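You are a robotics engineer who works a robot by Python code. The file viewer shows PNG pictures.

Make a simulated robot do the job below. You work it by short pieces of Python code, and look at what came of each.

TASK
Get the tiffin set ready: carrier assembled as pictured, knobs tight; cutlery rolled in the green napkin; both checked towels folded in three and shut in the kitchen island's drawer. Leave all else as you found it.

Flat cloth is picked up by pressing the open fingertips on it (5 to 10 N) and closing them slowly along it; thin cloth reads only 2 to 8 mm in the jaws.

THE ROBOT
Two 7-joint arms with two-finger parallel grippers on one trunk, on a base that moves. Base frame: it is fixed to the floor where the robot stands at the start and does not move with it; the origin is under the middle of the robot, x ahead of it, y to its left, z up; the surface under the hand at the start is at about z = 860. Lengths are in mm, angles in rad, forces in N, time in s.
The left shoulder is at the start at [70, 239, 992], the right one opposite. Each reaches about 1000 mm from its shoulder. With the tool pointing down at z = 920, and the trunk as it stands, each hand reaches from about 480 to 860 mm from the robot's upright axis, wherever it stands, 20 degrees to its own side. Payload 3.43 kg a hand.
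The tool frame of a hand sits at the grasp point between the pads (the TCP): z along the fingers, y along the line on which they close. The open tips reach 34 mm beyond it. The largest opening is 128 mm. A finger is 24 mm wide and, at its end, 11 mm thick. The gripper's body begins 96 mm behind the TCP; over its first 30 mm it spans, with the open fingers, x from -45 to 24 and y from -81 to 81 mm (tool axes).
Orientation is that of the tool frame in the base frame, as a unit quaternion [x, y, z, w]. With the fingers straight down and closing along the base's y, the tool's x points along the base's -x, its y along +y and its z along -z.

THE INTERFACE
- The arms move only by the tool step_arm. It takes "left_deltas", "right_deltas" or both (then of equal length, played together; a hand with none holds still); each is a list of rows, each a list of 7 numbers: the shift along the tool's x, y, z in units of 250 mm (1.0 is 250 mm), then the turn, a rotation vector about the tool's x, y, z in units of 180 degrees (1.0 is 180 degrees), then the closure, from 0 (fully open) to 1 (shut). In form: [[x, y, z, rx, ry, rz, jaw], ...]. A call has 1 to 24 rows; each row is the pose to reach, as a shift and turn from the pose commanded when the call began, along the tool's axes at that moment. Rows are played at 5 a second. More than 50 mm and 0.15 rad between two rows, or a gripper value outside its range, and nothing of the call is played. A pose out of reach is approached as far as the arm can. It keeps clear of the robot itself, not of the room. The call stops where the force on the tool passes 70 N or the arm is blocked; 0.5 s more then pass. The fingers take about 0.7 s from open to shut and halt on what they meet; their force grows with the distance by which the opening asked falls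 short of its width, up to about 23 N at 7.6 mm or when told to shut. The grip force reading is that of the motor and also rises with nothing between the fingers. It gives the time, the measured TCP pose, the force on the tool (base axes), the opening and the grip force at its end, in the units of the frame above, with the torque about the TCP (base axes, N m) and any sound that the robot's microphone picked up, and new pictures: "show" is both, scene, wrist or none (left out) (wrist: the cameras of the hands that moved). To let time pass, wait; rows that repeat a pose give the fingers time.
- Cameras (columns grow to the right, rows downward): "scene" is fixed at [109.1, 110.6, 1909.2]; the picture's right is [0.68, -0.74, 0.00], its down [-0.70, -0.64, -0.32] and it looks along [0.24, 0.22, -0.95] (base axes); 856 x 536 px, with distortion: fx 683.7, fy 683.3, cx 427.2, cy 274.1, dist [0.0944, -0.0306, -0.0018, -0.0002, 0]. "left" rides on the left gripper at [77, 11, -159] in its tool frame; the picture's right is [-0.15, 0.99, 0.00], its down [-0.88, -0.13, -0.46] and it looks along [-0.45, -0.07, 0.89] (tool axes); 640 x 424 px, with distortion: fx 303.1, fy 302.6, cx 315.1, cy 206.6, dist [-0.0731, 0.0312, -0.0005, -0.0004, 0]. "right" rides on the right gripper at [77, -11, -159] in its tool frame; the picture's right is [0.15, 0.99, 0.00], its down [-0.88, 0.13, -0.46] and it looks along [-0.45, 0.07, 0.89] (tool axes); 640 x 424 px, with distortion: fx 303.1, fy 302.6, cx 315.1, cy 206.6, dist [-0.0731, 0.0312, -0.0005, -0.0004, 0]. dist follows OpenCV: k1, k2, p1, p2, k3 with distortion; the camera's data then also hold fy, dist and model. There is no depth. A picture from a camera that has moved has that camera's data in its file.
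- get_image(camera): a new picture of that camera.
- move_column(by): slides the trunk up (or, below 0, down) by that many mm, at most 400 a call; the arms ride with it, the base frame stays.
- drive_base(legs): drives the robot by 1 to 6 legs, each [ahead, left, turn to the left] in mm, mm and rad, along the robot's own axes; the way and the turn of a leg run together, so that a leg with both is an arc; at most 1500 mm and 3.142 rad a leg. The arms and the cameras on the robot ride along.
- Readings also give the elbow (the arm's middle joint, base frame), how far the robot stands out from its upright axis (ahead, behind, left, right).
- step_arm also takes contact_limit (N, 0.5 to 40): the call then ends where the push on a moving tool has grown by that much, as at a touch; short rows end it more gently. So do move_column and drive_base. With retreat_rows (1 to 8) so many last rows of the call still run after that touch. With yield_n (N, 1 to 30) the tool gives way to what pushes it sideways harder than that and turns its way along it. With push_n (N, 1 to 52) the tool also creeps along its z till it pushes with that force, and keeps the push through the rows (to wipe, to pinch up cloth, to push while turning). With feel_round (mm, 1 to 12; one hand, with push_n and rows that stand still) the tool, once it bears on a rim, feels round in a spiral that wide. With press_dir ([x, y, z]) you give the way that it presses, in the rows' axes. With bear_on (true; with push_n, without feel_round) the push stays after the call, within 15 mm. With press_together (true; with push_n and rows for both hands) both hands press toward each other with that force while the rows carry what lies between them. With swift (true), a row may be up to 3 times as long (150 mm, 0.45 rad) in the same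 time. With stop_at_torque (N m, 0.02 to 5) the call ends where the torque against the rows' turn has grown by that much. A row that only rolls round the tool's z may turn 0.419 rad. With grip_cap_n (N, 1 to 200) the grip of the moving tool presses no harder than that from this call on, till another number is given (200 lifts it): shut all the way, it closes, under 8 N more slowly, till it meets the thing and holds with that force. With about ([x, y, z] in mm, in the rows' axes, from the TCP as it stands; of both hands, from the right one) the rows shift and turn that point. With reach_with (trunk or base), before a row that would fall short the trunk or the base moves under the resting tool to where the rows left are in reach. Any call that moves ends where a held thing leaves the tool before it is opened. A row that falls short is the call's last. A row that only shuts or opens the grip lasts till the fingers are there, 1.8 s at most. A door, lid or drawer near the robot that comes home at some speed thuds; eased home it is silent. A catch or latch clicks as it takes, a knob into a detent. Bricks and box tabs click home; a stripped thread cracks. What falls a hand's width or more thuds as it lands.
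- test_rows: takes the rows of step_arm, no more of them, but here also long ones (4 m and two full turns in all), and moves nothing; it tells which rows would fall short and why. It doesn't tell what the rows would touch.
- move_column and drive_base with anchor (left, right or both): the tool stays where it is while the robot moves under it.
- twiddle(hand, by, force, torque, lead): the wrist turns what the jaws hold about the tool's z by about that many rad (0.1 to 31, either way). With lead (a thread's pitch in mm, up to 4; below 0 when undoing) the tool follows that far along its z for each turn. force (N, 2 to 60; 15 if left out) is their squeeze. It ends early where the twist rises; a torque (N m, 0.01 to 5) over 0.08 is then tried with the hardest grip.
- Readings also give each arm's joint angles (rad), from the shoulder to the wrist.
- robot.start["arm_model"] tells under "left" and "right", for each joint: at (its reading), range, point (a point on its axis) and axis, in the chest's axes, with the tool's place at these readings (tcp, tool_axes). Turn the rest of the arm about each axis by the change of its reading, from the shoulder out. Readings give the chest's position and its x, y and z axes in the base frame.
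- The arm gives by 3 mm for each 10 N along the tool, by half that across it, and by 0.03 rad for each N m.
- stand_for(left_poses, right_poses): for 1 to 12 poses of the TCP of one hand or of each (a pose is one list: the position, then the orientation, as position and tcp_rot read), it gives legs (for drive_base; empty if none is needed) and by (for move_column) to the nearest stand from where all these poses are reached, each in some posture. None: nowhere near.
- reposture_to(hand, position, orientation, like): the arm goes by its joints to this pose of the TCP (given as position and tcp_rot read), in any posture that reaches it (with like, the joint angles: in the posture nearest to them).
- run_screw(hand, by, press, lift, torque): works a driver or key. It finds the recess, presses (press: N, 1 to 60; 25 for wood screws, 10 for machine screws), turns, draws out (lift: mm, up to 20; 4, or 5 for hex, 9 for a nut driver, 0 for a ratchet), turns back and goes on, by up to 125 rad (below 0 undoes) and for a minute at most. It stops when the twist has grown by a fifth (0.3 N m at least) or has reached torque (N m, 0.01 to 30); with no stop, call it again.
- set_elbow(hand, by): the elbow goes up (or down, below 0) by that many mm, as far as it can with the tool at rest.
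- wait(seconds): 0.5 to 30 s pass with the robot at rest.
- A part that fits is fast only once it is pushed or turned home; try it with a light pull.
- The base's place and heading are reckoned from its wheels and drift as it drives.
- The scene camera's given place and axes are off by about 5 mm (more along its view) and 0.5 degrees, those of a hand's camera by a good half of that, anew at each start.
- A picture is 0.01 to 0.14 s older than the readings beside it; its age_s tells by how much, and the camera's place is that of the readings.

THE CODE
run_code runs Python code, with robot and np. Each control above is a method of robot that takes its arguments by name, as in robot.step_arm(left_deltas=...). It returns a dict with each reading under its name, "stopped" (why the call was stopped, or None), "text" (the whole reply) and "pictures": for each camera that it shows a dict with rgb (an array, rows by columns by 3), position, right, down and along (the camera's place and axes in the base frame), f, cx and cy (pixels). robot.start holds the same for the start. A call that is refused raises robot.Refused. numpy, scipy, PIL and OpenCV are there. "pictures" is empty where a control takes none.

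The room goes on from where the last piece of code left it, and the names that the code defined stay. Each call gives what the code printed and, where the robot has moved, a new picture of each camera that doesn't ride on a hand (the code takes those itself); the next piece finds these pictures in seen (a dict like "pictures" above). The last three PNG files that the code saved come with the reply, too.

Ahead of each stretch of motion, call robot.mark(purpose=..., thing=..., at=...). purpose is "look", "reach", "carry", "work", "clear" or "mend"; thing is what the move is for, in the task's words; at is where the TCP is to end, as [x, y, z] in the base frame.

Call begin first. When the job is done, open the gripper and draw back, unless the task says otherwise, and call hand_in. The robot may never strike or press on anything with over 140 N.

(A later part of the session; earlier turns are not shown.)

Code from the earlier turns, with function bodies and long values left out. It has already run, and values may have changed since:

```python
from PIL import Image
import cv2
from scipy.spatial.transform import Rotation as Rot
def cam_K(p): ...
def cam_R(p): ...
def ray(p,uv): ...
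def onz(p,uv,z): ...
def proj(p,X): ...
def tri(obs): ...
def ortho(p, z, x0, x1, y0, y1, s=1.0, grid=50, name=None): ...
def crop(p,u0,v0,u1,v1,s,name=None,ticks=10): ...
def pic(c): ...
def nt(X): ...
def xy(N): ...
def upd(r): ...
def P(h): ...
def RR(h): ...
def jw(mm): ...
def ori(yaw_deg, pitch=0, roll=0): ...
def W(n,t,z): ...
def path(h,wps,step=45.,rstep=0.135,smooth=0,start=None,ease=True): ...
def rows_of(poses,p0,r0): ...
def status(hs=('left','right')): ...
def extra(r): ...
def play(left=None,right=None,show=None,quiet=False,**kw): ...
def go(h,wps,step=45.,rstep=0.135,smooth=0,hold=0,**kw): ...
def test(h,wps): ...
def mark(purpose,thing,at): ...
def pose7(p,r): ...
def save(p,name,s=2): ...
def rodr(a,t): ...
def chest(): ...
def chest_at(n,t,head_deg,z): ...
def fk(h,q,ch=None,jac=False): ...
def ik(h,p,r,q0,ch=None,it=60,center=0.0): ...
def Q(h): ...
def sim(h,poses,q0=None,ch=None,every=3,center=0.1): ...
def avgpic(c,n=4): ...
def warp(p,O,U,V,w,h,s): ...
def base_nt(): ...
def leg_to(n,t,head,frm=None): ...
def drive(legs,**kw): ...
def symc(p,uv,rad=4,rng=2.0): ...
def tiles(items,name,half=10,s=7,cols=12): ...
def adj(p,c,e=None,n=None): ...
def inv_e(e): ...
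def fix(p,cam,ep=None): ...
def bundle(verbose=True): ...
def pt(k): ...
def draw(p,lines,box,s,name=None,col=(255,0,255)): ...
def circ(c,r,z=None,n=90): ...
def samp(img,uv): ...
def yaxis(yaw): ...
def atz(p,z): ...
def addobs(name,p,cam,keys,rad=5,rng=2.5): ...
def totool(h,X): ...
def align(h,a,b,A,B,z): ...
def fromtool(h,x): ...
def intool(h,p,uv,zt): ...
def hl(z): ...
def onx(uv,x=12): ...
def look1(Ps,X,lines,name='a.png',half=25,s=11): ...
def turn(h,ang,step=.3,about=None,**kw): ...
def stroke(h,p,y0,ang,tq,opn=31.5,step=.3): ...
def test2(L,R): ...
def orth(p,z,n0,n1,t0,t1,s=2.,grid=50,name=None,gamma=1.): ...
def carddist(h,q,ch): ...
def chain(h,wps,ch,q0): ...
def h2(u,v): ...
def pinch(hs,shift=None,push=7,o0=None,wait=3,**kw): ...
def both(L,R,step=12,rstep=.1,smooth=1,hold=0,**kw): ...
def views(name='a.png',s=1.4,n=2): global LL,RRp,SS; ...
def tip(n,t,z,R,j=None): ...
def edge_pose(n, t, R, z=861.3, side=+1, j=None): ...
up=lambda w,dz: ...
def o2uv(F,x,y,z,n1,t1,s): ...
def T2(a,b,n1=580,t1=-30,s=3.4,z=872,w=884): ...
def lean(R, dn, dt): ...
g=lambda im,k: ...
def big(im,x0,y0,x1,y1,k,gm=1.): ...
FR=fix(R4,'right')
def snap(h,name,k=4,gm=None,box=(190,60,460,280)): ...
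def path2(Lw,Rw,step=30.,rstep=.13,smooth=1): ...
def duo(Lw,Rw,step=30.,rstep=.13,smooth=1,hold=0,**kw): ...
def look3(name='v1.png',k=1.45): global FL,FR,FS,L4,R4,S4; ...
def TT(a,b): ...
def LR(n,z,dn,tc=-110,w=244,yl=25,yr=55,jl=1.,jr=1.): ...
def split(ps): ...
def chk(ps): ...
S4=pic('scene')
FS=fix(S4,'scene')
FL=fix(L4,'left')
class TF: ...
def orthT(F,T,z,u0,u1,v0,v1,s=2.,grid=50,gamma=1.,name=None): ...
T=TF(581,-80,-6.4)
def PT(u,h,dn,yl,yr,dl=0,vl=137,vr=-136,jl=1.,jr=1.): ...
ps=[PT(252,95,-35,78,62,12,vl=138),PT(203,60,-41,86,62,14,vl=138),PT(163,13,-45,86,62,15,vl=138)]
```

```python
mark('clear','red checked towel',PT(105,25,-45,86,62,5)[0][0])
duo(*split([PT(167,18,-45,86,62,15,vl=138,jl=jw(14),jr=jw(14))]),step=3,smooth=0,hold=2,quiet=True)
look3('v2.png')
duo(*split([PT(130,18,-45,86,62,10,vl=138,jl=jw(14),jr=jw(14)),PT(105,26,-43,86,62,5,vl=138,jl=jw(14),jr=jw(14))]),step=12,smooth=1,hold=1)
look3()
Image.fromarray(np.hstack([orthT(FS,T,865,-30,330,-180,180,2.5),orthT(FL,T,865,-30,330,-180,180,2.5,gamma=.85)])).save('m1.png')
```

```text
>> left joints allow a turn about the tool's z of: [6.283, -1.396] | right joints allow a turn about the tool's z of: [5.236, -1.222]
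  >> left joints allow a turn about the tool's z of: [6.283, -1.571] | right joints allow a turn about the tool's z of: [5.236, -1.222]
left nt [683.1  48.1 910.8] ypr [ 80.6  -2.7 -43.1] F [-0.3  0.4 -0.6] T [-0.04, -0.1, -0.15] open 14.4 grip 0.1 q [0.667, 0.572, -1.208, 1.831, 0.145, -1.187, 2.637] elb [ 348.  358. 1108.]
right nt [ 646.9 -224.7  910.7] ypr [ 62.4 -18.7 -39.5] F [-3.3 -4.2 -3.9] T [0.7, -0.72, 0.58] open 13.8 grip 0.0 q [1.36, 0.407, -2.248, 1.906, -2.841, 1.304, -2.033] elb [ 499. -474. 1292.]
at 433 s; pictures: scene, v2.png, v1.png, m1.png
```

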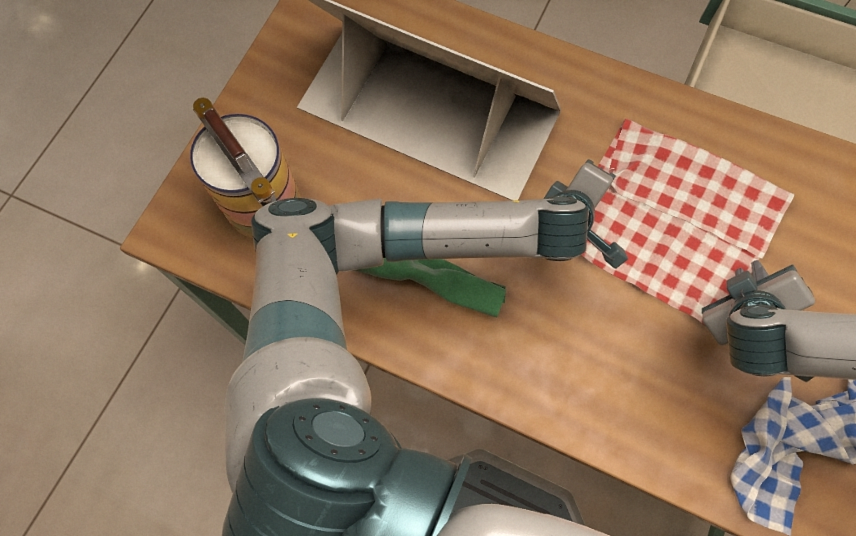

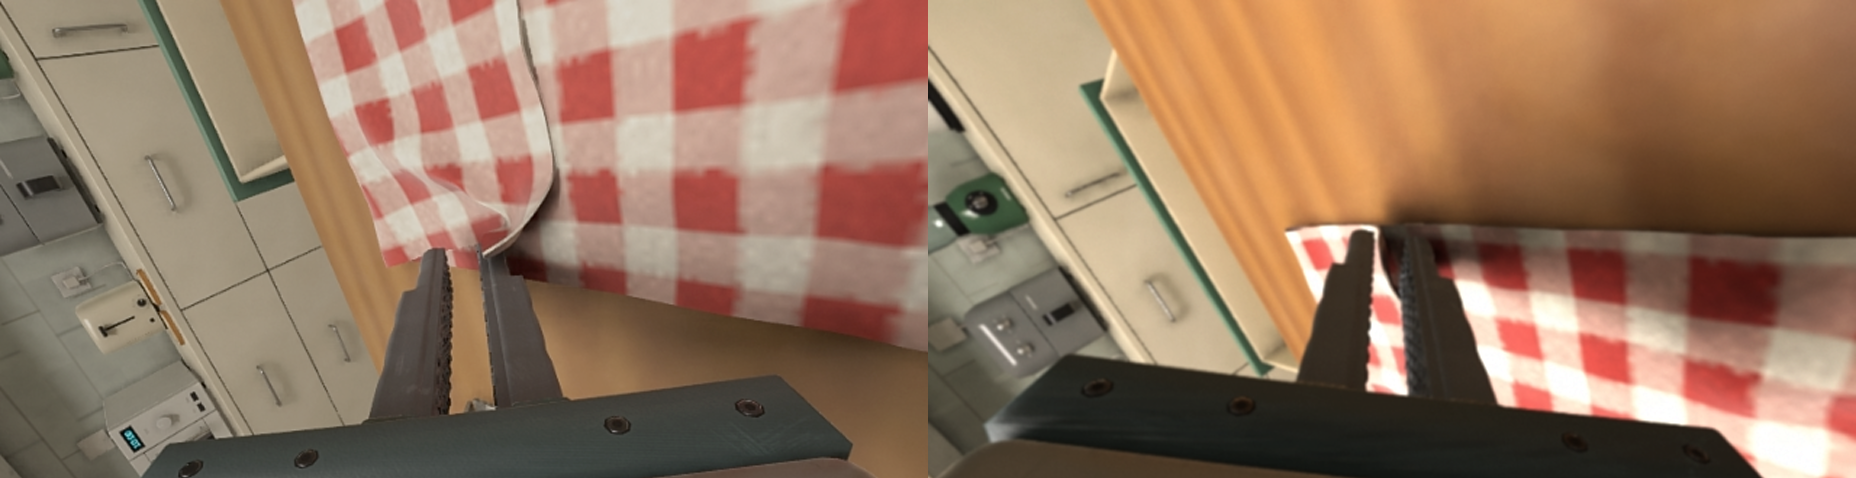

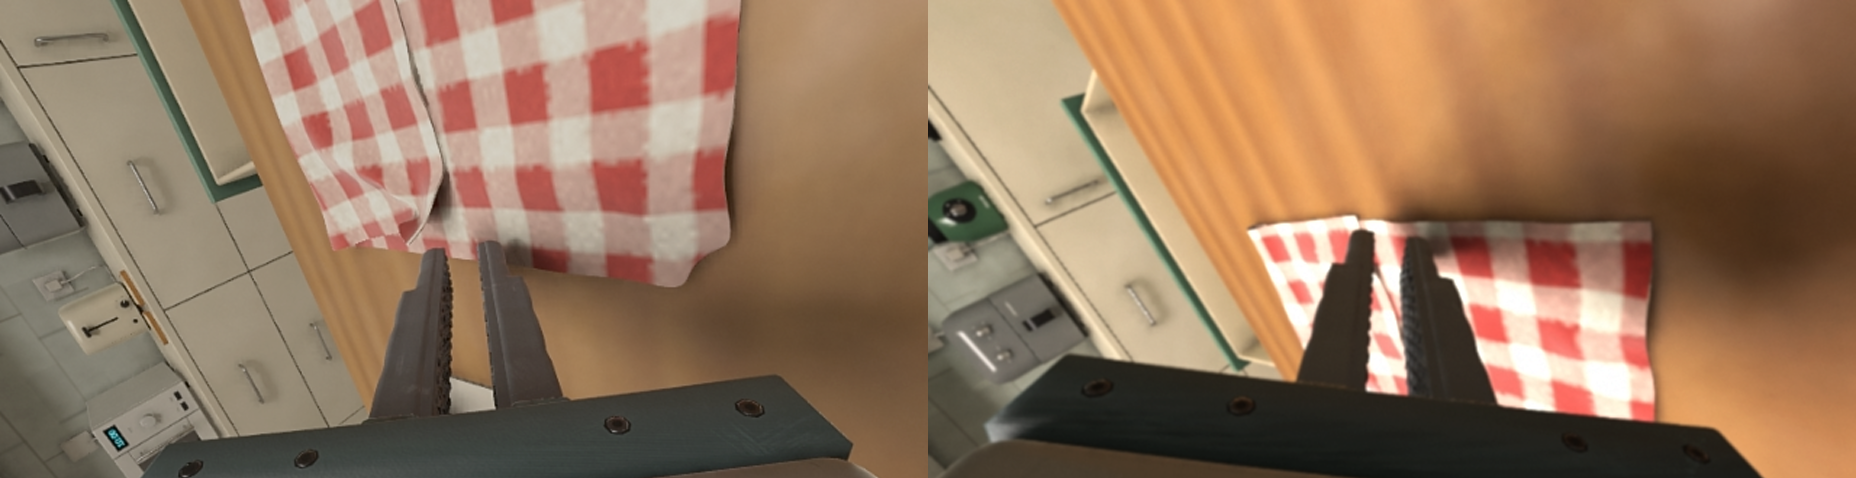

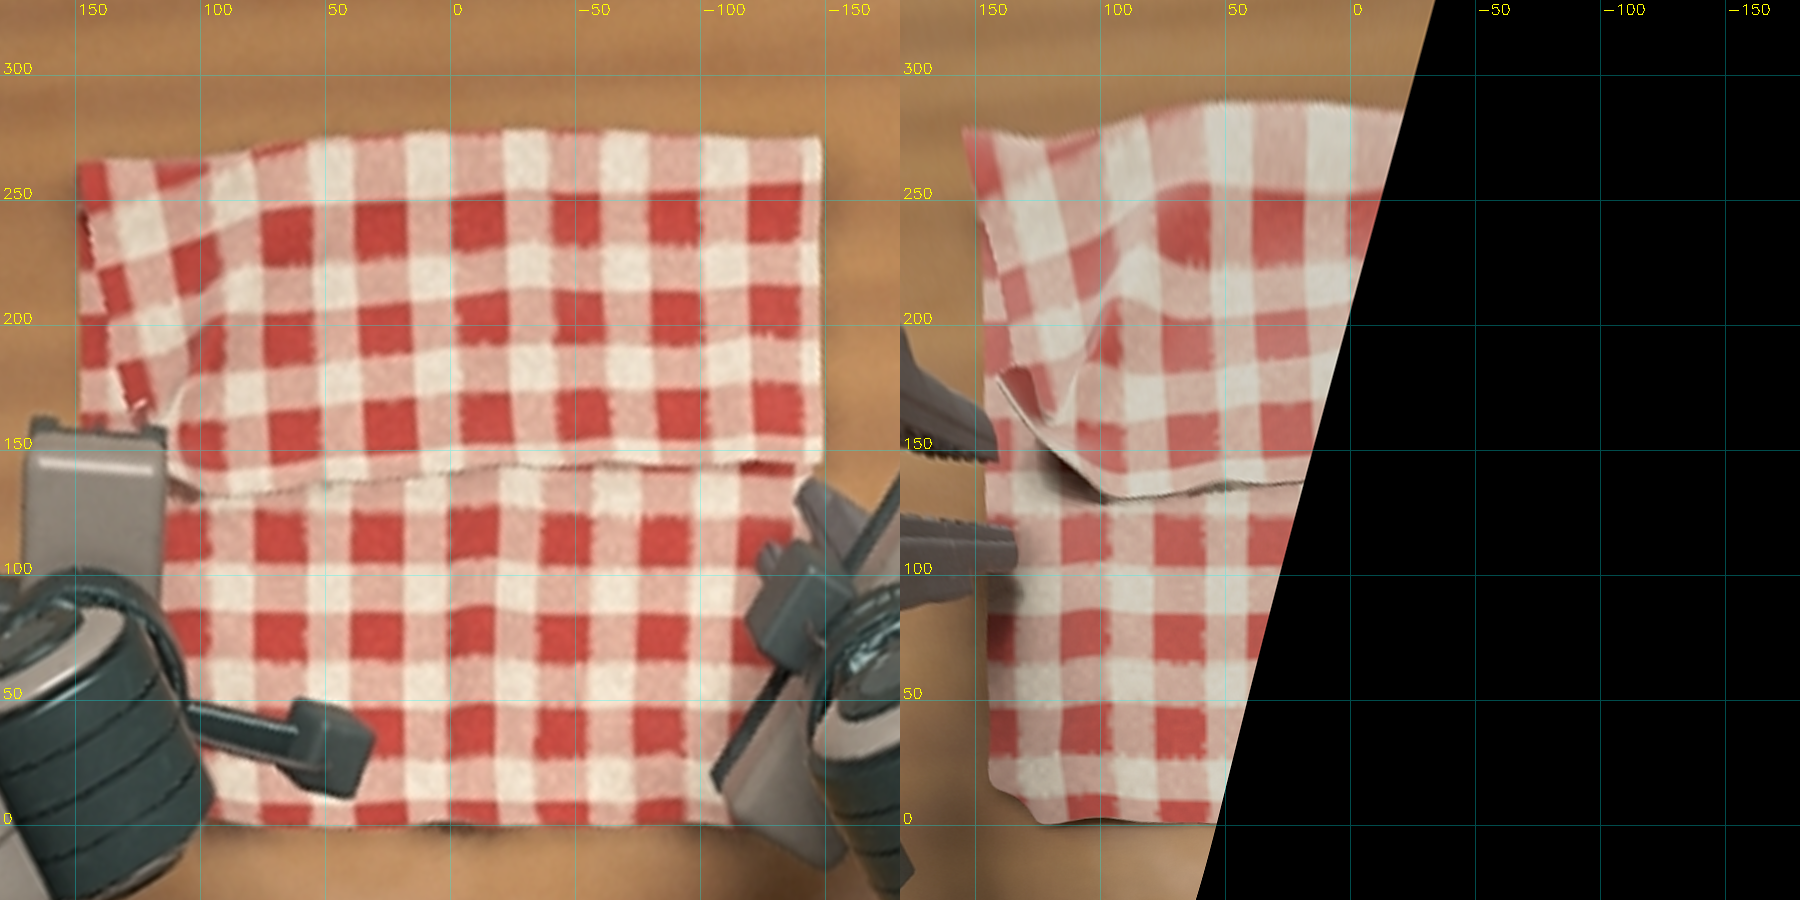

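```python
RL=T.R(84);RRt=T.R(-90)
Lw=[T.tip(150,110,905,T.R(85,-22),jw(14)),T.tip(188,80,885,T.R(84,-5),jw(14)),T.tip(186,84,866.8,T.R(84,-3),jw(14)),T.tip(148,128,866.5,T.R(84,-3),jw(14)),T.tip(122,160,866.5,T.R(84,-3),jw(14)),T.tip(95,150,900,RL,jw(24))]
Rw=[T.tip(80,-145,915,T.R(40,-25),jw(20)),T.tip(55,-150,930,T.R(15,-10),jw(26)),T.tip(45,-150,932,T.R(0,-5),jw(30)),T.tip(25,-145,932,T.R(-35),jw(30)),T.tip(12,-138,925,T.R(-65),jw(30)),T.tip(6,-128,905,RRt,jw(30))]
chain('left',[w[:2] for w in Lw],chest(),Q('left'));chain('right',[w[:2] for w in Rw],chest(),Q('right'));test2([w[:2] for w in Lw],[w[:2] for w in Rw])
```

```text
left [730.  14. 937.] [ 0.72  0.3  -0.86  1.54  0.48 -1.52  2.17] err 0.0 marg 0.49 card 124.0
left [774. -21. 919.] [ 0.96  0.1  -0.95  0.97  0.73 -1.53  2.  ] err 0.0 marg 0.48 card 111.0
left [773. -17. 901.] [ 0.98  0.09 -0.99  0.88  0.78 -1.49  1.98] err 0.0 marg 0.49 card 106.0
left [741.  31. 900.] [ 0.93  0.26 -1.06  1.13  0.86 -1.52  2.06] err 0.0 marg 0.49 card 73.0
left [718.  66. 900.] [ 0.91  0.37 -1.08  1.27  0.9  -1.52  2.1 ] err 0.0 marg 0.48 card 58.0
left [692.  58. 934.] [ 0.96  0.41 -1.14  1.39  1.   -1.61  2.2 ] err 0.0 marg 0.4 card 85.0
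right [ 630. -231.  946.] [ 1.33  0.55 -1.94  1.93 -2.42  1.25 -2.07] err 0.0 marg 0.44 card 388.0
right [ 613. -235.  963.] [ 1.32  0.58 -1.79  1.87 -2.07  1.29 -1.89] err 0.0 marg 0.65 card 388.0
right [ 606. -234.  966.] [ 1.31  0.58 -1.75  1.83 -1.97  1.31 -1.69] err 0.0 marg 0.68 card 387.0
right [ 590. -227.  966.] [ 1.29  0.57 -1.71  1.82 -1.88  1.35 -1.12] err 0.0 marg 0.66 card 383.0
right [ 578. -218.  959.] [ 1.27  0.56 -1.72  1.84 -1.91  1.35 -0.56] err 0.0 marg 0.65 card 378.0
right [ 573. -208.  939.] [ 1.23  0.53 -1.72  1.82 -1.94  1.34 -0.1 ] err 0.0 marg 0.67 card 370.0
every row is in reach
at 433 s; pictures: scene
```

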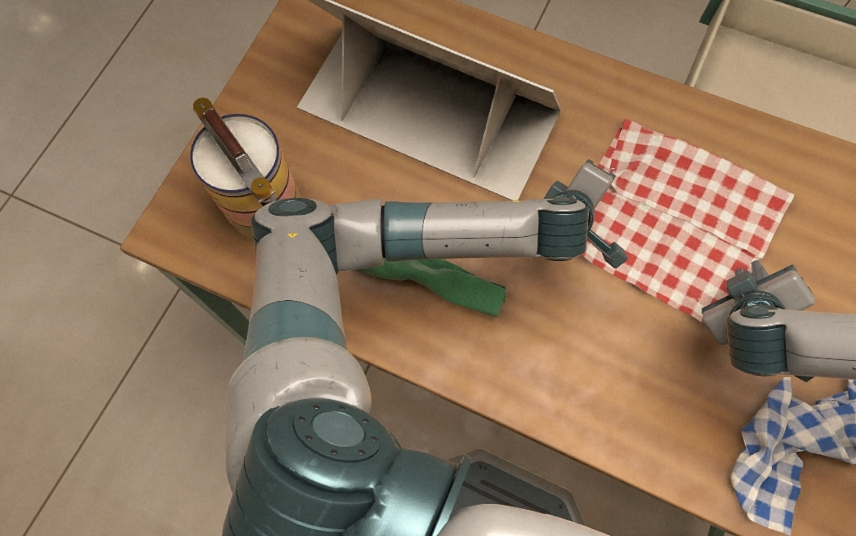

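```python
# preview of the elbow's swing: is it clear of card and carrier?
q=Q('left').copy();ch=chest();p,r=P('left'),RR('left')
for i in range(9):
    T_,R_,J_,J=fk('left',q,ch,True);N=np.linalg.svd(J)[2][-1]
    e0=fk('left',q,ch)[2][3][2];e1=fk('left',q+1e-3*N,ch)[2][3][2]
    q,_=ik('left',p,r,q+.15*N*np.sign(e1-e0),ch);print(q.round(2),nt(fk('left',q,ch)[2][3]).round(),carddist('left',q,ch))
```

```text
[ 0.74  0.59 -1.31  1.82  0.16 -1.17  2.72] [ 365.  362. 1127.] 154.0
[ 0.81  0.6  -1.41  1.82  0.17 -1.15  2.8 ] [ 380.  366. 1145.] 154.0
[ 0.88  0.61 -1.51  1.82  0.18 -1.14  2.88] [ 394.  369. 1164.] 154.0
[ 0.95  0.61 -1.62  1.82  0.19 -1.13  2.96] [ 409.  369. 1183.] 154.0
[ 0.97  0.61 -1.64  1.82  0.19 -1.12  2.97] [ 411.  369. 1186.] 154.0
[ 0.97  0.61 -1.64  1.82  0.19 -1.12  2.97] [ 411.  369. 1186.] 154.0
[ 0.97  0.61 -1.64  1.82  0.19 -1.12  2.97] [ 411.  369. 1186.] 154.0
[ 0.97  0.61 -1.64  1.82  0.19 -1.12  2.97] [ 411.  369. 1186.] 154.0
[ 0.97  0.61 -1.64  1.82  0.19 -1.12  2.97] [ 411.  369. 1186.] 154.0
at 433 s; pictures: none, as the robot has not moved
```

```python
RW=T.R(-50,-6,-14)
Lw=[T.tip(125,110,910,T.R(50,-32,-6),jw(14)),T.tip(160,85,915,T.R(0,-15,-12),jw(14)),T.tip(188,78,895,RW,jw(14)),T.tip(186,82,871,RW,jw(14)),T.tip(150,124,870.5,RW,jw(14)),T.tip(126,153,870.5,RW,jw(14)),T.tip(85,135,905,T.R(-70,0,-12),jw(26)),T.tip(6,105,900,T.R(-90,0,-12),jw(30))]
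Rw=[T.tip(80,-145,915,T.R(30,-25),jw(20)),T.tip(55,-155,930,T.R(-10,-8,-6),jw(26)),T.tip(40,-160,932,T.R(-45,0,-10),jw(30))]
chain('left',[w[:2] for w in Lw],chest(),Q('left'));chain('right',[w[:2] for w in Rw],chest(),Q('right'));test('left',Lw)
```

```text
left [699.  14. 939.] [ 0.67  0.36 -0.99  1.73  0.26 -1.51  1.73] err 0.0 marg 0.5 card 156.0
left [740. -19. 947.] [ 1.16  0.24 -1.52  1.33  0.85 -1.47  1.03] err 0.0 marg 0.54 card 149.0
left [772. -31. 928.] [ 1.22  0.06 -1.6   0.91  1.07 -1.42 -0.05] err 0.0 marg 0.47 card 158.0
left [771. -27. 904.] [ 1.18  0.05 -1.59  0.87  1.03 -1.39 -0.07] err 0.0 marg 0.46 card 149.0
left [739.  19. 903.] [ 1.16  0.22 -1.59  1.14  1.   -1.43  0.02] err 0.0 marg 0.58 card 118.0
left [719.  50. 903.] [ 1.16  0.32 -1.6   1.28  0.99 -1.44  0.07] err 0.0 marg 0.57 card 105.0
left [680.  38. 938.] [ 1.24  0.34 -1.66  1.4   1.18 -1.5  -0.21] err 0.0 marg 0.51 card 130.0
left [598.  17. 933.] [ 1.26  0.37 -1.77  1.67  1.17 -1.5  -0.31] err 0.0 marg 0.51 card 171.0
right [ 630. -231.  946.] [ 1.3   0.56 -1.89  1.93 -2.43  1.28 -1.92] err 0.0 marg 0.43 card 388.0
right [ 613. -243.  963.] [ 1.24  0.66 -1.67  1.87 -2.04  1.24 -1.56] err 0.0 marg 0.65 card 408.0
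right [ 602. -249.  965.] [ 1.19  0.7  -1.58  1.81 -1.86  1.23 -1.11] err 0.0 marg 0.7 card 421.0
left hand would fall short: row 8 (row 8: the arm would meet the robot's body; short by 27.0 mm and 1.868 rad; another posture of the arm reaches the last pose; with reach_with the robot looks for a place from which the rows are in reach)
at 433 s; pictures: scene
```

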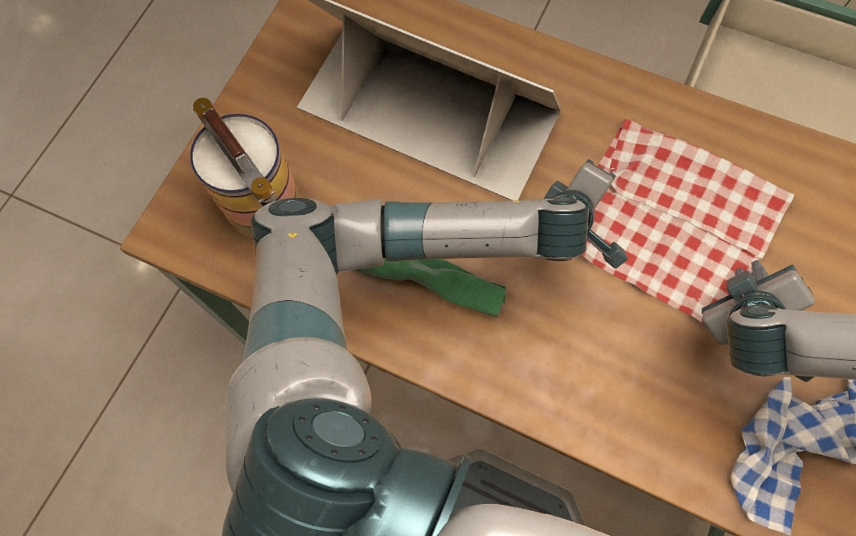

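```python
mark('reach','curled corner of the red checked towel',Lw[3][0])
duo(Lw[:3],Rw,step=25,rstep=.145,smooth=1,hold=1)
print(carddist('left',Q('left'),chest()))
look3()
Image.fromarray(np.hstack([orthT(FS,T,865,-30,330,-180,180,2.5),orthT(FL,T,865,-30,330,-180,180,2.5,gamma=.85)])).save('m1.png')
chain('left',[w[:2] for w in Lw[3:]],chest(),Q('left'));test('left',Lw[3:])
```

```text
>> left joints allow a turn about the tool's z of: [2.967, -3.142] | right joints allow a turn about the tool's z of: [4.189, -1.92]
left nt [772.9 -32.2 928.1] ypr [-55.2   7.   13.5] F [-0.3  0.5  0. ] T [-0.06, -0.08, -0.05] open 14.4 grip 0.0 q [1.269, 0.066, -1.705, 0.934, 1.162, -1.382, -0.01] elb [ 516.  148. 1264.]
right nt [ 603.1 -249.6  966. ] ypr [-50.9   7.4   7. ] F [ 0.1  0.1 -0.3] T [-0.03, 0.04, -0.02] open 29.6 grip 0.0 q [1.269, 0.7, -1.684, 1.827, -1.829, 1.168, -1.079] elb [ 442. -578. 1289.]
164.0
left [771. -27. 904.] [ 1.21  0.06 -1.66  0.88  1.1  -1.36 -0.05] err 0.0 marg 0.46 card 150.0
left [739.  19. 903.] [ 1.18  0.22 -1.63  1.15  1.03 -1.41  0.04] err 0.0 marg 0.59 card 119.0
left [719.  50. 903.] [ 1.17  0.32 -1.63  1.29  1.02 -1.43  0.08] err 0.0 marg 0.58 card 105.0
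left [680.  38. 938.] [ 1.25  0.35 -1.67  1.41  1.19 -1.49 -0.21] err 0.0 marg 0.51 card 131.0
left [598.  17. 933.] [ 1.26  0.38 -1.77  1.68  1.17 -1.5  -0.3 ] err 0.0 marg 0.51 card 171.0
every row is in reach
at 438 s; pictures: scene, v1.png, m1.png
```

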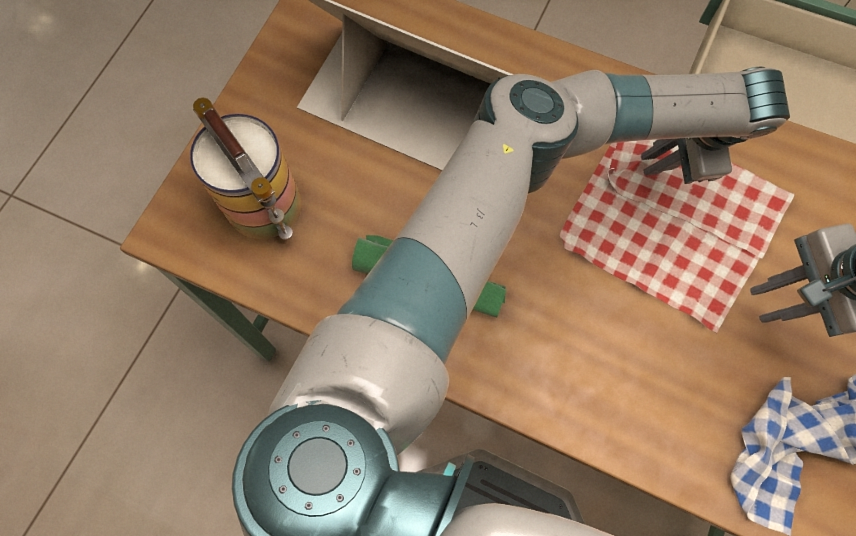

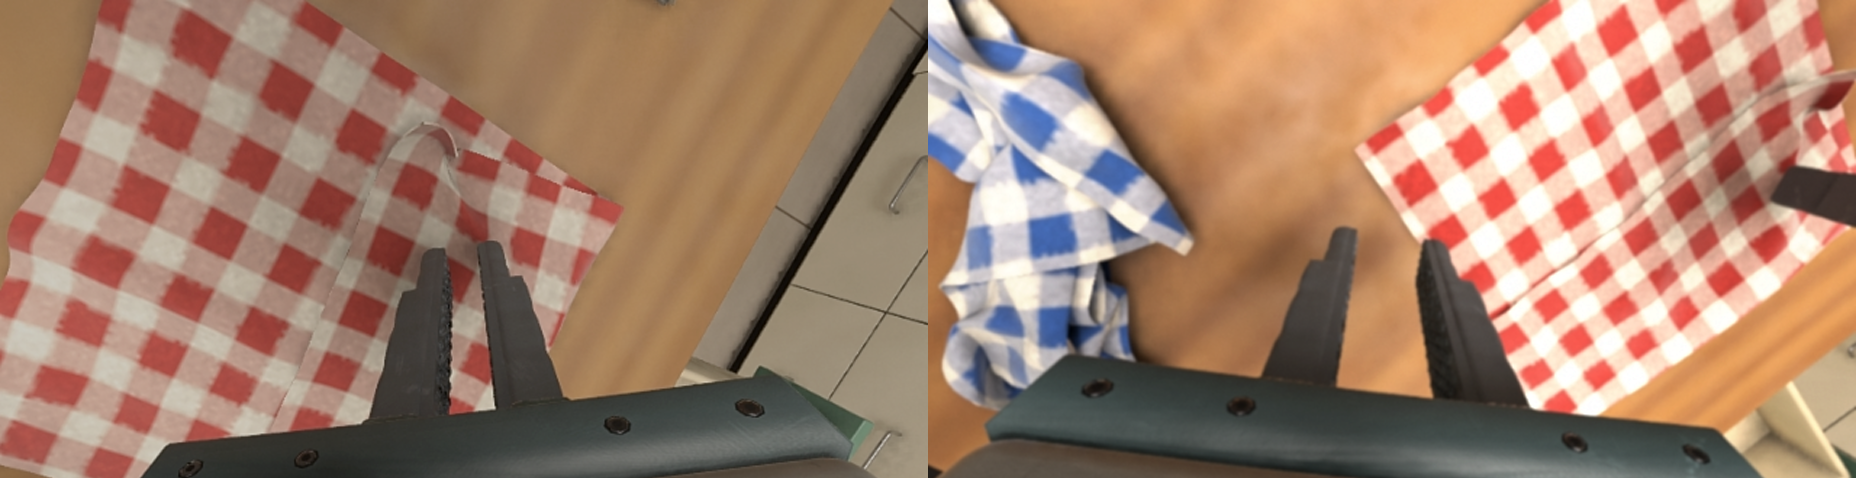

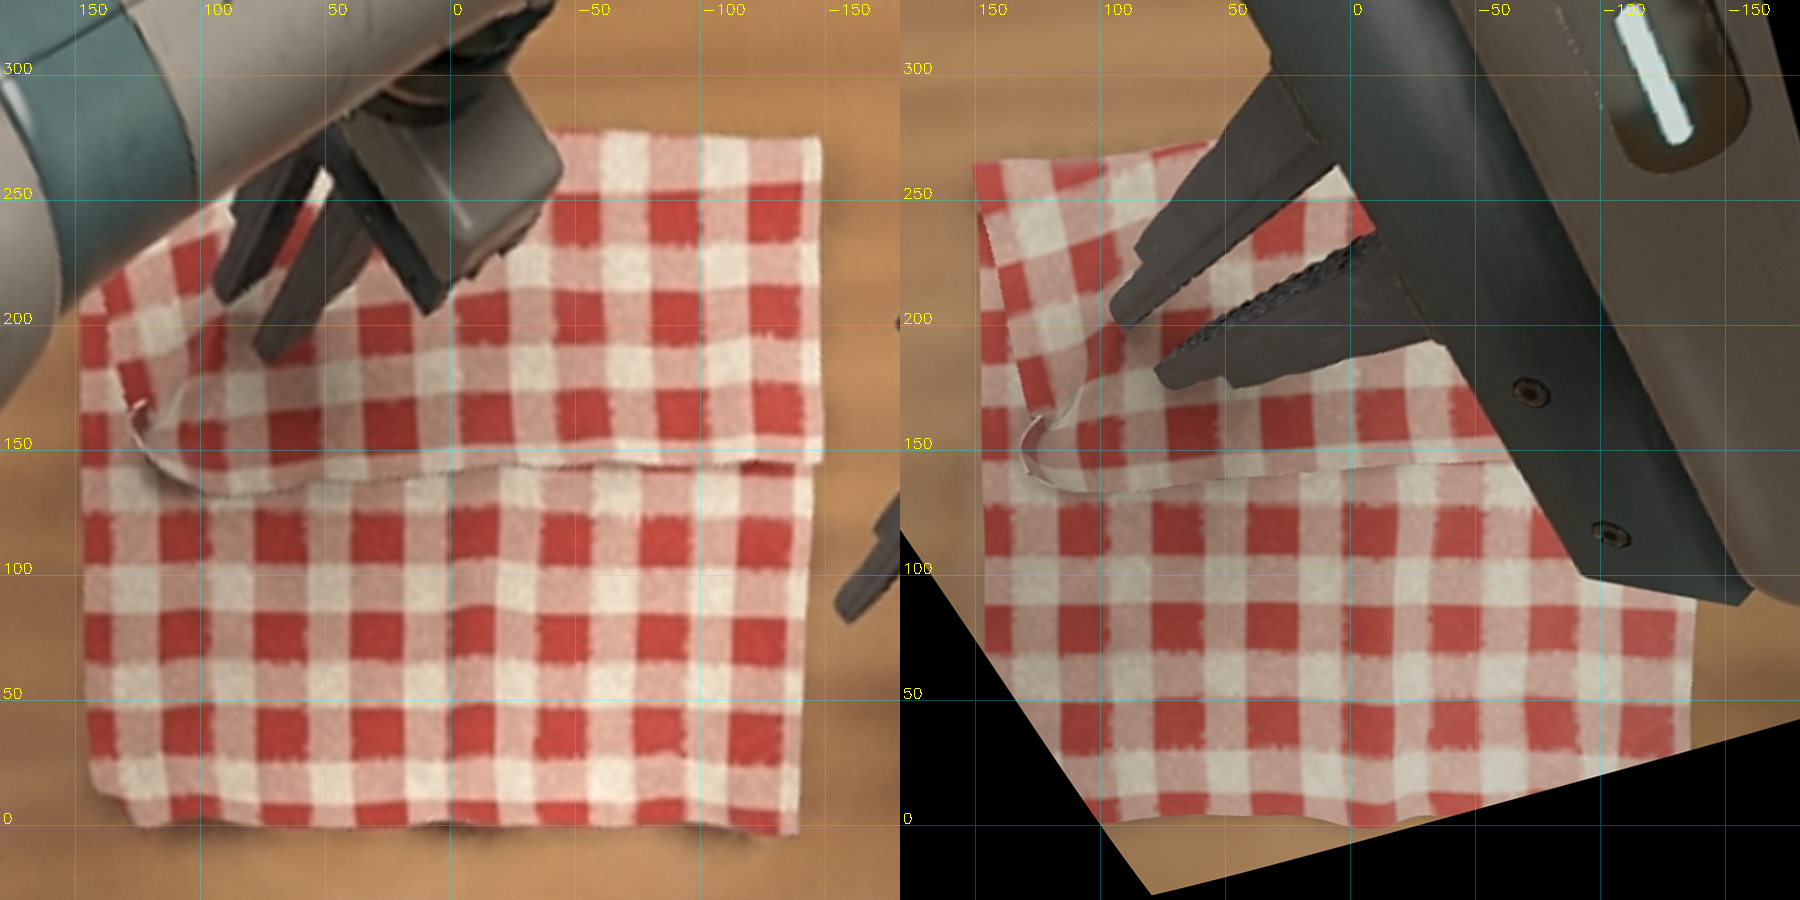

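```python
mark('work','smooth the red checked towel',Lw[5][0])
go('left',[T.tip(183,82,871,RW),T.tip(153,122,870,RW),T.tip(134,153,869.5,RW)],step=11,smooth=.5)
mark('reach','near edge of the red checked towel',T.W(6,105,896))
RP=T.R(-90,0,-12)
duo([T.tip(110,140,900,T.R(-62,-3,-13),jw(22)),T.tip(6,105,895,RP,jw(30))],[T.tip(30,-150,925,T.R(-60,0,-11),jw(30)),T.tip(5,-124,895,RP,jw(30))],step=25,smooth=1,hold=1)
print(carddist('left',Q('left'),chest()))
look3()
Image.fromarray(np.hstack([orthT(FS,T,865,-30,330,-180,180,2.5),orthT(FL,T,865,-30,330,-180,180,2.5,gamma=.85)])).save('m1.png')
```

```text
>> left joints allow a turn about the tool's z of: [3.142, -3.84]
left nt [725.8  49.9 902.1] ypr [-55.7   6.5  13.8] F [ 0.   0.1 -0.7] T [0.06, -0.04, -0.05] open 14.4 grip 0.0 q [1.243, 0.305, -1.752, 1.271, 1.094, -1.349, 0.115] elb [ 500.  249. 1256.]
  >> left joints allow a turn about the tool's z of: [2.793, -3.665] | right joints allow a turn about the tool's z of: [3.84, -2.967]
left nt [599.1  16.9 928. ] ypr [-96.5  12.   -0. ] F [-0.6  0.8 -0.1] T [-0.06, -0.16, -0.05] open 29.0 grip 0.0 q [1.306, 0.36, -1.847, 1.669, 1.21, -1.44, -0.279] elb [ 501.  273. 1280.]
right nt [ 571.1 -210.6  928.6] ypr [-96.3  12.   -0. ] F [-0.2 -0.5 -0.7] T [0.12, 0.01, -0.02] open 29.6 grip 0.0 q [1.121, 0.654, -1.609, 1.862, -1.969, 1.176, -0.211] elb [ 433. -563. 1239.]
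173.0
at 444 s; pictures: scene, v1.png, m1.png
```

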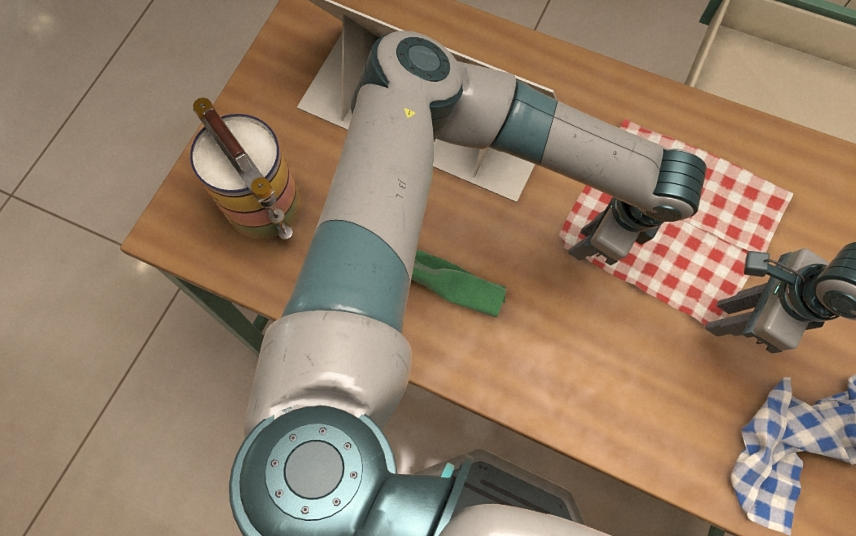

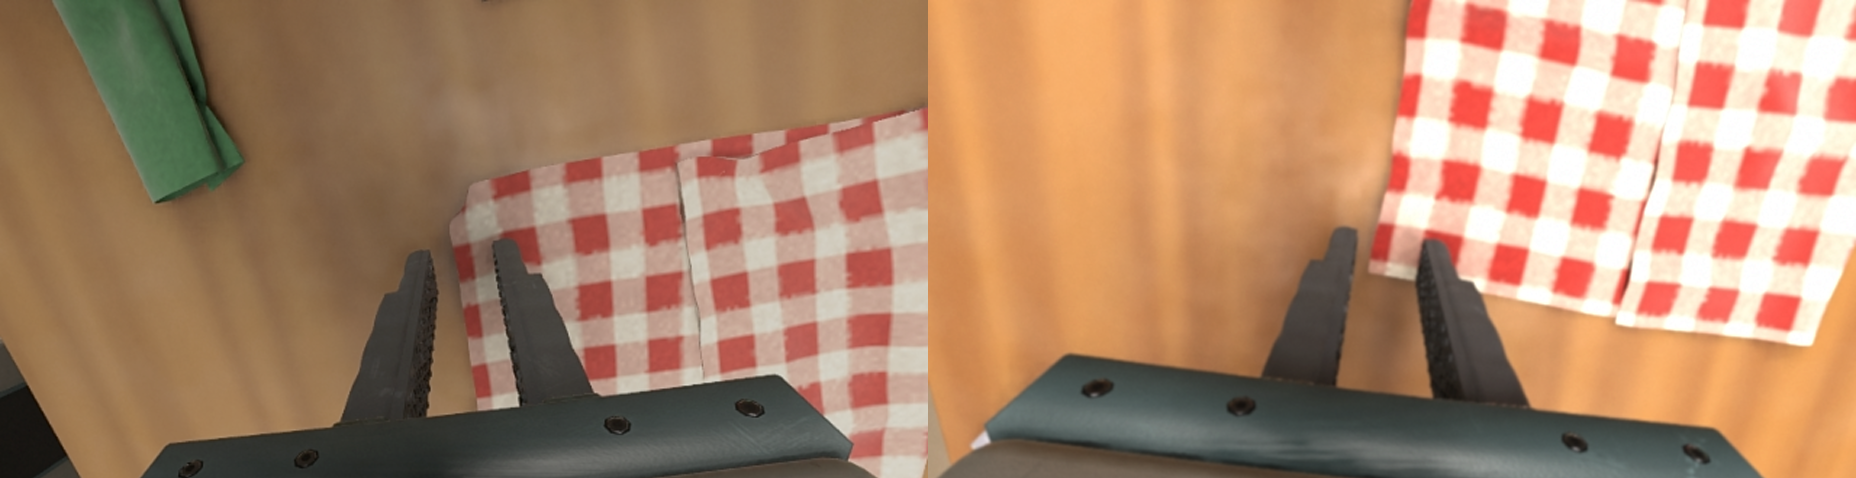

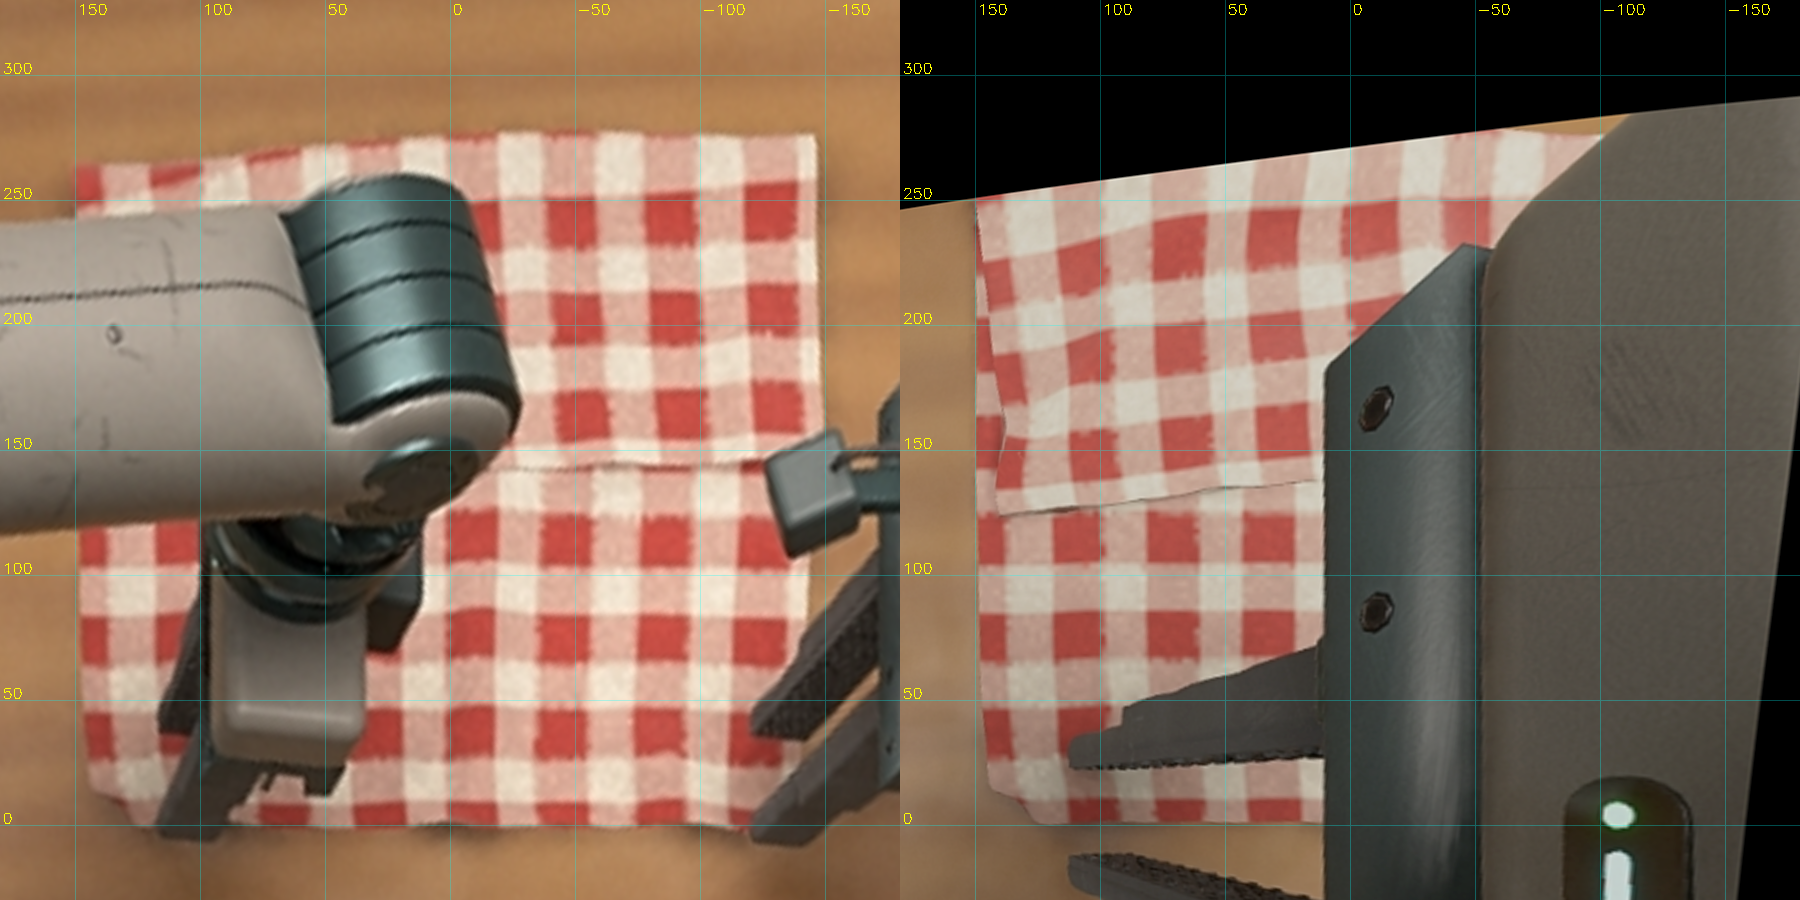

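```python
RP=T.R(-90,-3,-2)
duo([T.tip(8,106,863.5,RP,jw(30))],[T.tip(6,-122,863.5,RP,jw(30))],step=12,smooth=.5)
du=T.W(1,0,0)-T.W(0,0,0)
pinch(('left','right'),{'left':du*13,'right':du*13},push=6)
look3()
```

```text
>> left joints allow a turn about the tool's z of: [2.793, -4.363] | right joints allow a turn about the tool's z of: [3.84, -3.142]
left nt [599.   23.3 898.3] ypr [-96.3   2.1   2.7] F [-0.3  0.5  0.5] T [-0.06, -0.06, -0.01] open 29.0 grip 0.1 q [1.236, 0.464, -1.813, 1.702, 1.138, -1.255, -0.326] elb [ 479.  315. 1258.]
right nt [ 572.2 -202.8  897.5] ypr [-96.4   2.2   2.8] F [-0.4 -0.2 -0.3] T [0.05, -0.04, 0.0] open 29.6 grip 0.1 q [1.131, 0.538, -1.695, 1.806, -2.084, 1.292, -0.093] elb [ 455. -520. 1229.]
  >> left joints allow a turn about the tool's z of: [2.793, -4.363] | right joints allow a turn about the tool's z of: [3.84, -3.142]
left nt [610.8  22.3 895.8] ypr [-96.3   1.9   2.7] F [-2.5  0.3  3.7] T [-0.02, -0.23, -0.03] open 2.9 grip 6.6 q [1.232, 0.45, -1.805, 1.653, 1.154, -1.243, -0.367] elb [ 480.  309. 1256.]
right nt [ 584.7 -203.4  895.8] ypr [-96.3   2.1   2.7] F [-1.8 -0.9  6.5] T [0.01, 0.06, 0.0] open 2.4 grip 2.9 q [1.134, 0.527, -1.688, 1.758, -2.063, 1.279, -0.134] elb [ 458. -515. 1229.]
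at 447 s; pictures: scene, v1.png
```

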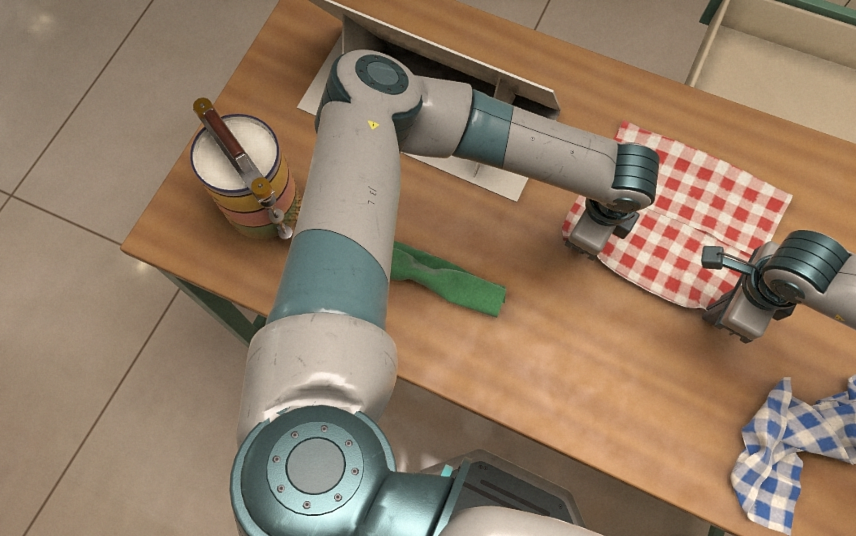

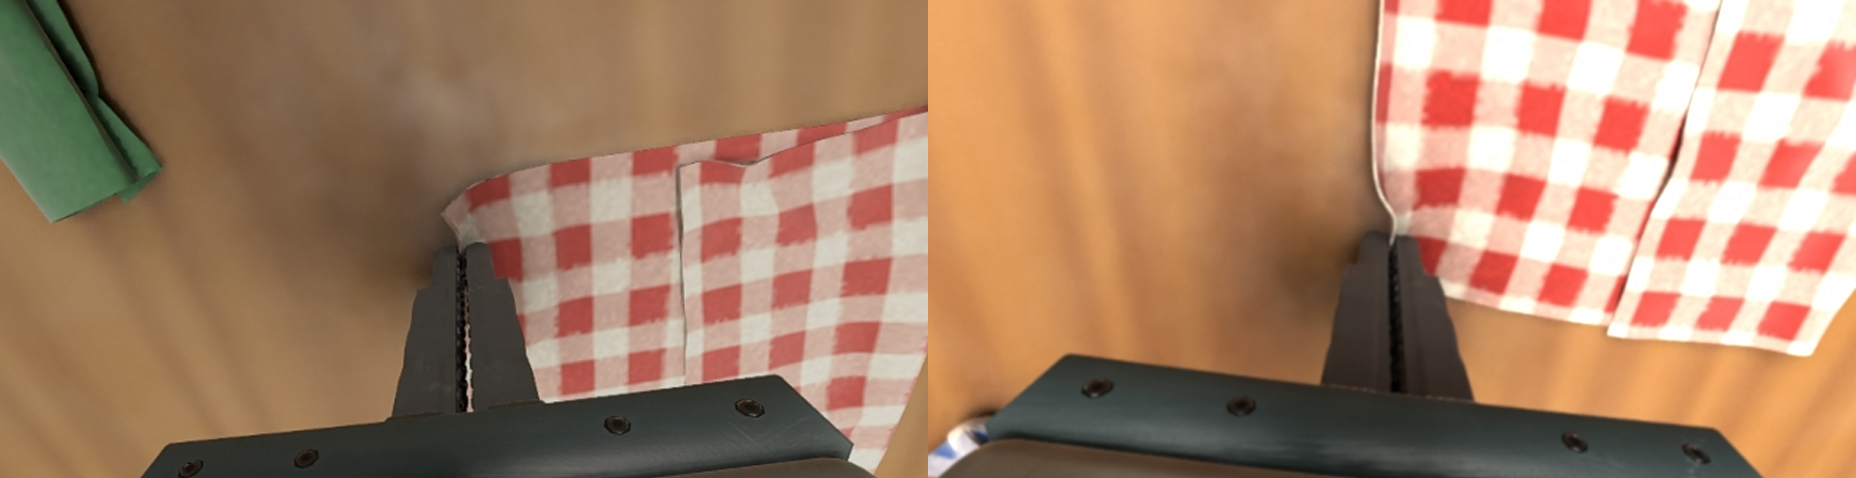

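```python
def P2(ul,ur,h,dn,dt=-9,j=1.,vl=106,vr=-123):
    R=T.R(-90,dn,dt);return T.tip(ul,vl,860+h,R,j),T.tip(ur,vr,860+h,R,j)
arc=[P2(36,36,42,-2,-5),P2(72,76,80,0),P2(126,136,95,0),P2(180,192,82,-2),P2(218,232,48,-6),P2(237,251,21,-9)]
chk(arc+[P2(262,276,40,-14)])
```

```text
left [627.  19. 936.] [ 1.27  0.42 -1.74  1.63  1.2  -1.36 -0.4 ] err 0.0 marg 0.64 card 151.0
left [664.  12. 974.] [ 1.33  0.35 -1.71  1.49  1.28 -1.47 -0.48] err 0.0 marg 0.54 card 153.0
left [717.   6. 989.] [ 1.35  0.27 -1.69  1.28  1.32 -1.47 -0.63] err 0.0 marg 0.54 card 153.0
left [770.   0. 976.] [ 1.32  0.18 -1.64  1.02  1.28 -1.43 -0.79] err 0.0 marg 0.58 card 158.0
left [805.  -4. 941.] [ 1.25  0.09 -1.58  0.81  1.17 -1.34 -0.9 ] err 0.0 marg 0.5 card 141.0
left [822.  -6. 914.] [ 1.2   0.04 -1.54  0.68  1.1  -1.25 -0.95] err 0.0 marg 0.44 card 133.0
left [844.  -8. 933.] [ 1.21  0.05 -1.51  0.71  1.02 -1.22 -0.92] err 0.0 marg 0.45 card 137.0
right [ 602. -209.  936.] [ 1.19  0.56 -1.66  1.76 -1.97  1.27 -0.19] err 0.0 marg 0.74 card 377.0
right [ 642. -216.  974.] [ 1.25  0.58 -1.61  1.67 -1.81  1.24 -0.35] err 0.0 marg 0.76 card 379.0
right [ 702. -223.  989.] [ 1.3   0.52 -1.6   1.46 -1.71  1.25 -0.51] err 0.0 marg 0.76 card 381.0
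right [ 756. -229.  976.] [ 1.29  0.44 -1.59  1.23 -1.69  1.21 -0.66] err 0.0 marg 0.79 card 388.0
right [ 794. -233.  941.] [ 1.25  0.37 -1.59  1.06 -1.74  1.12 -0.75] err 0.0 marg 0.77 card 392.0
right [ 811. -235.  914.] [ 1.22  0.34 -1.59  0.96 -1.77  1.05 -0.79] err 0.0 marg 0.74 card 393.0
right [ 833. -237.  933.] [ 1.24  0.34 -1.6   0.98 -1.83  1.   -0.75] err 0.0 marg 0.75 card 397.0
every row is in reach
at 447 s; pictures: scene
```

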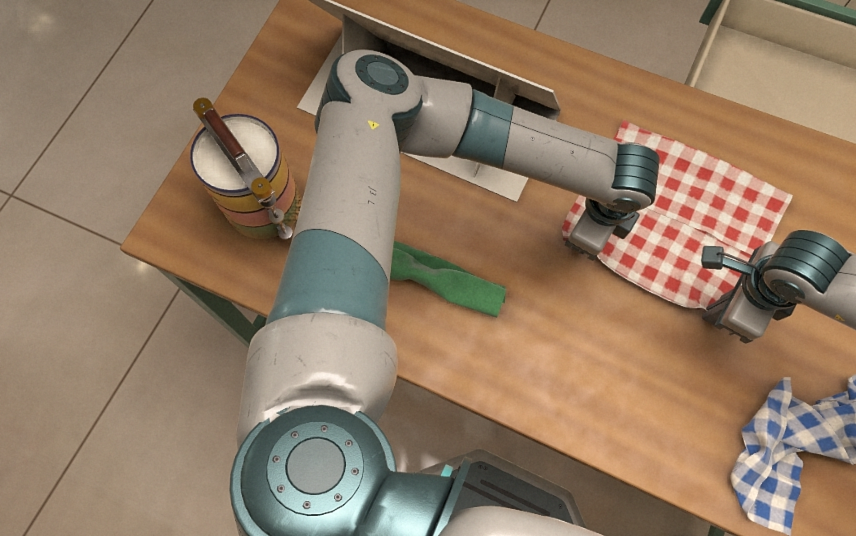

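```python
mark('work','fold the red checked towel in three',arc[-1][0][0])
duo(*split(arc),step=20,smooth=1,hold=1)
look3()
Image.fromarray(np.hstack([orthT(FS,T,868,60,330,-180,180,2.5),orthT(FL,T,868,60,330,-180,180,2.5,gamma=.85)])).save('m1.png')
```

```text
>> left joints allow a turn about the tool's z of: [2.094, -4.014] | right joints allow a turn about the tool's z of: [3.84, -2.094]
left nt [823.8  -6.  912.1] ypr [-95.8   9.2   9.2] F [-0.3  0.5 -0.3] T [-0.08, -0.06, -0.04] open 2.6 grip 6.0 q [1.264, 0.051, -1.728, 0.719, 1.248, -1.194, -0.895] elb [ 514.  141. 1262.]
right nt [ 811.4 -236.3  912.5] ypr [-95.9   8.8   9.3] F [-1.1 -1.1 -0.6] T [0.26, -0.12, 0.01] open 2.2 grip 3.0 q [1.194, 0.354, -1.541, 1.002, -1.831, 1.072, -0.773] elb [ 494. -446. 1245.]
at 452 s; pictures: scene, v1.png, m1.png
```

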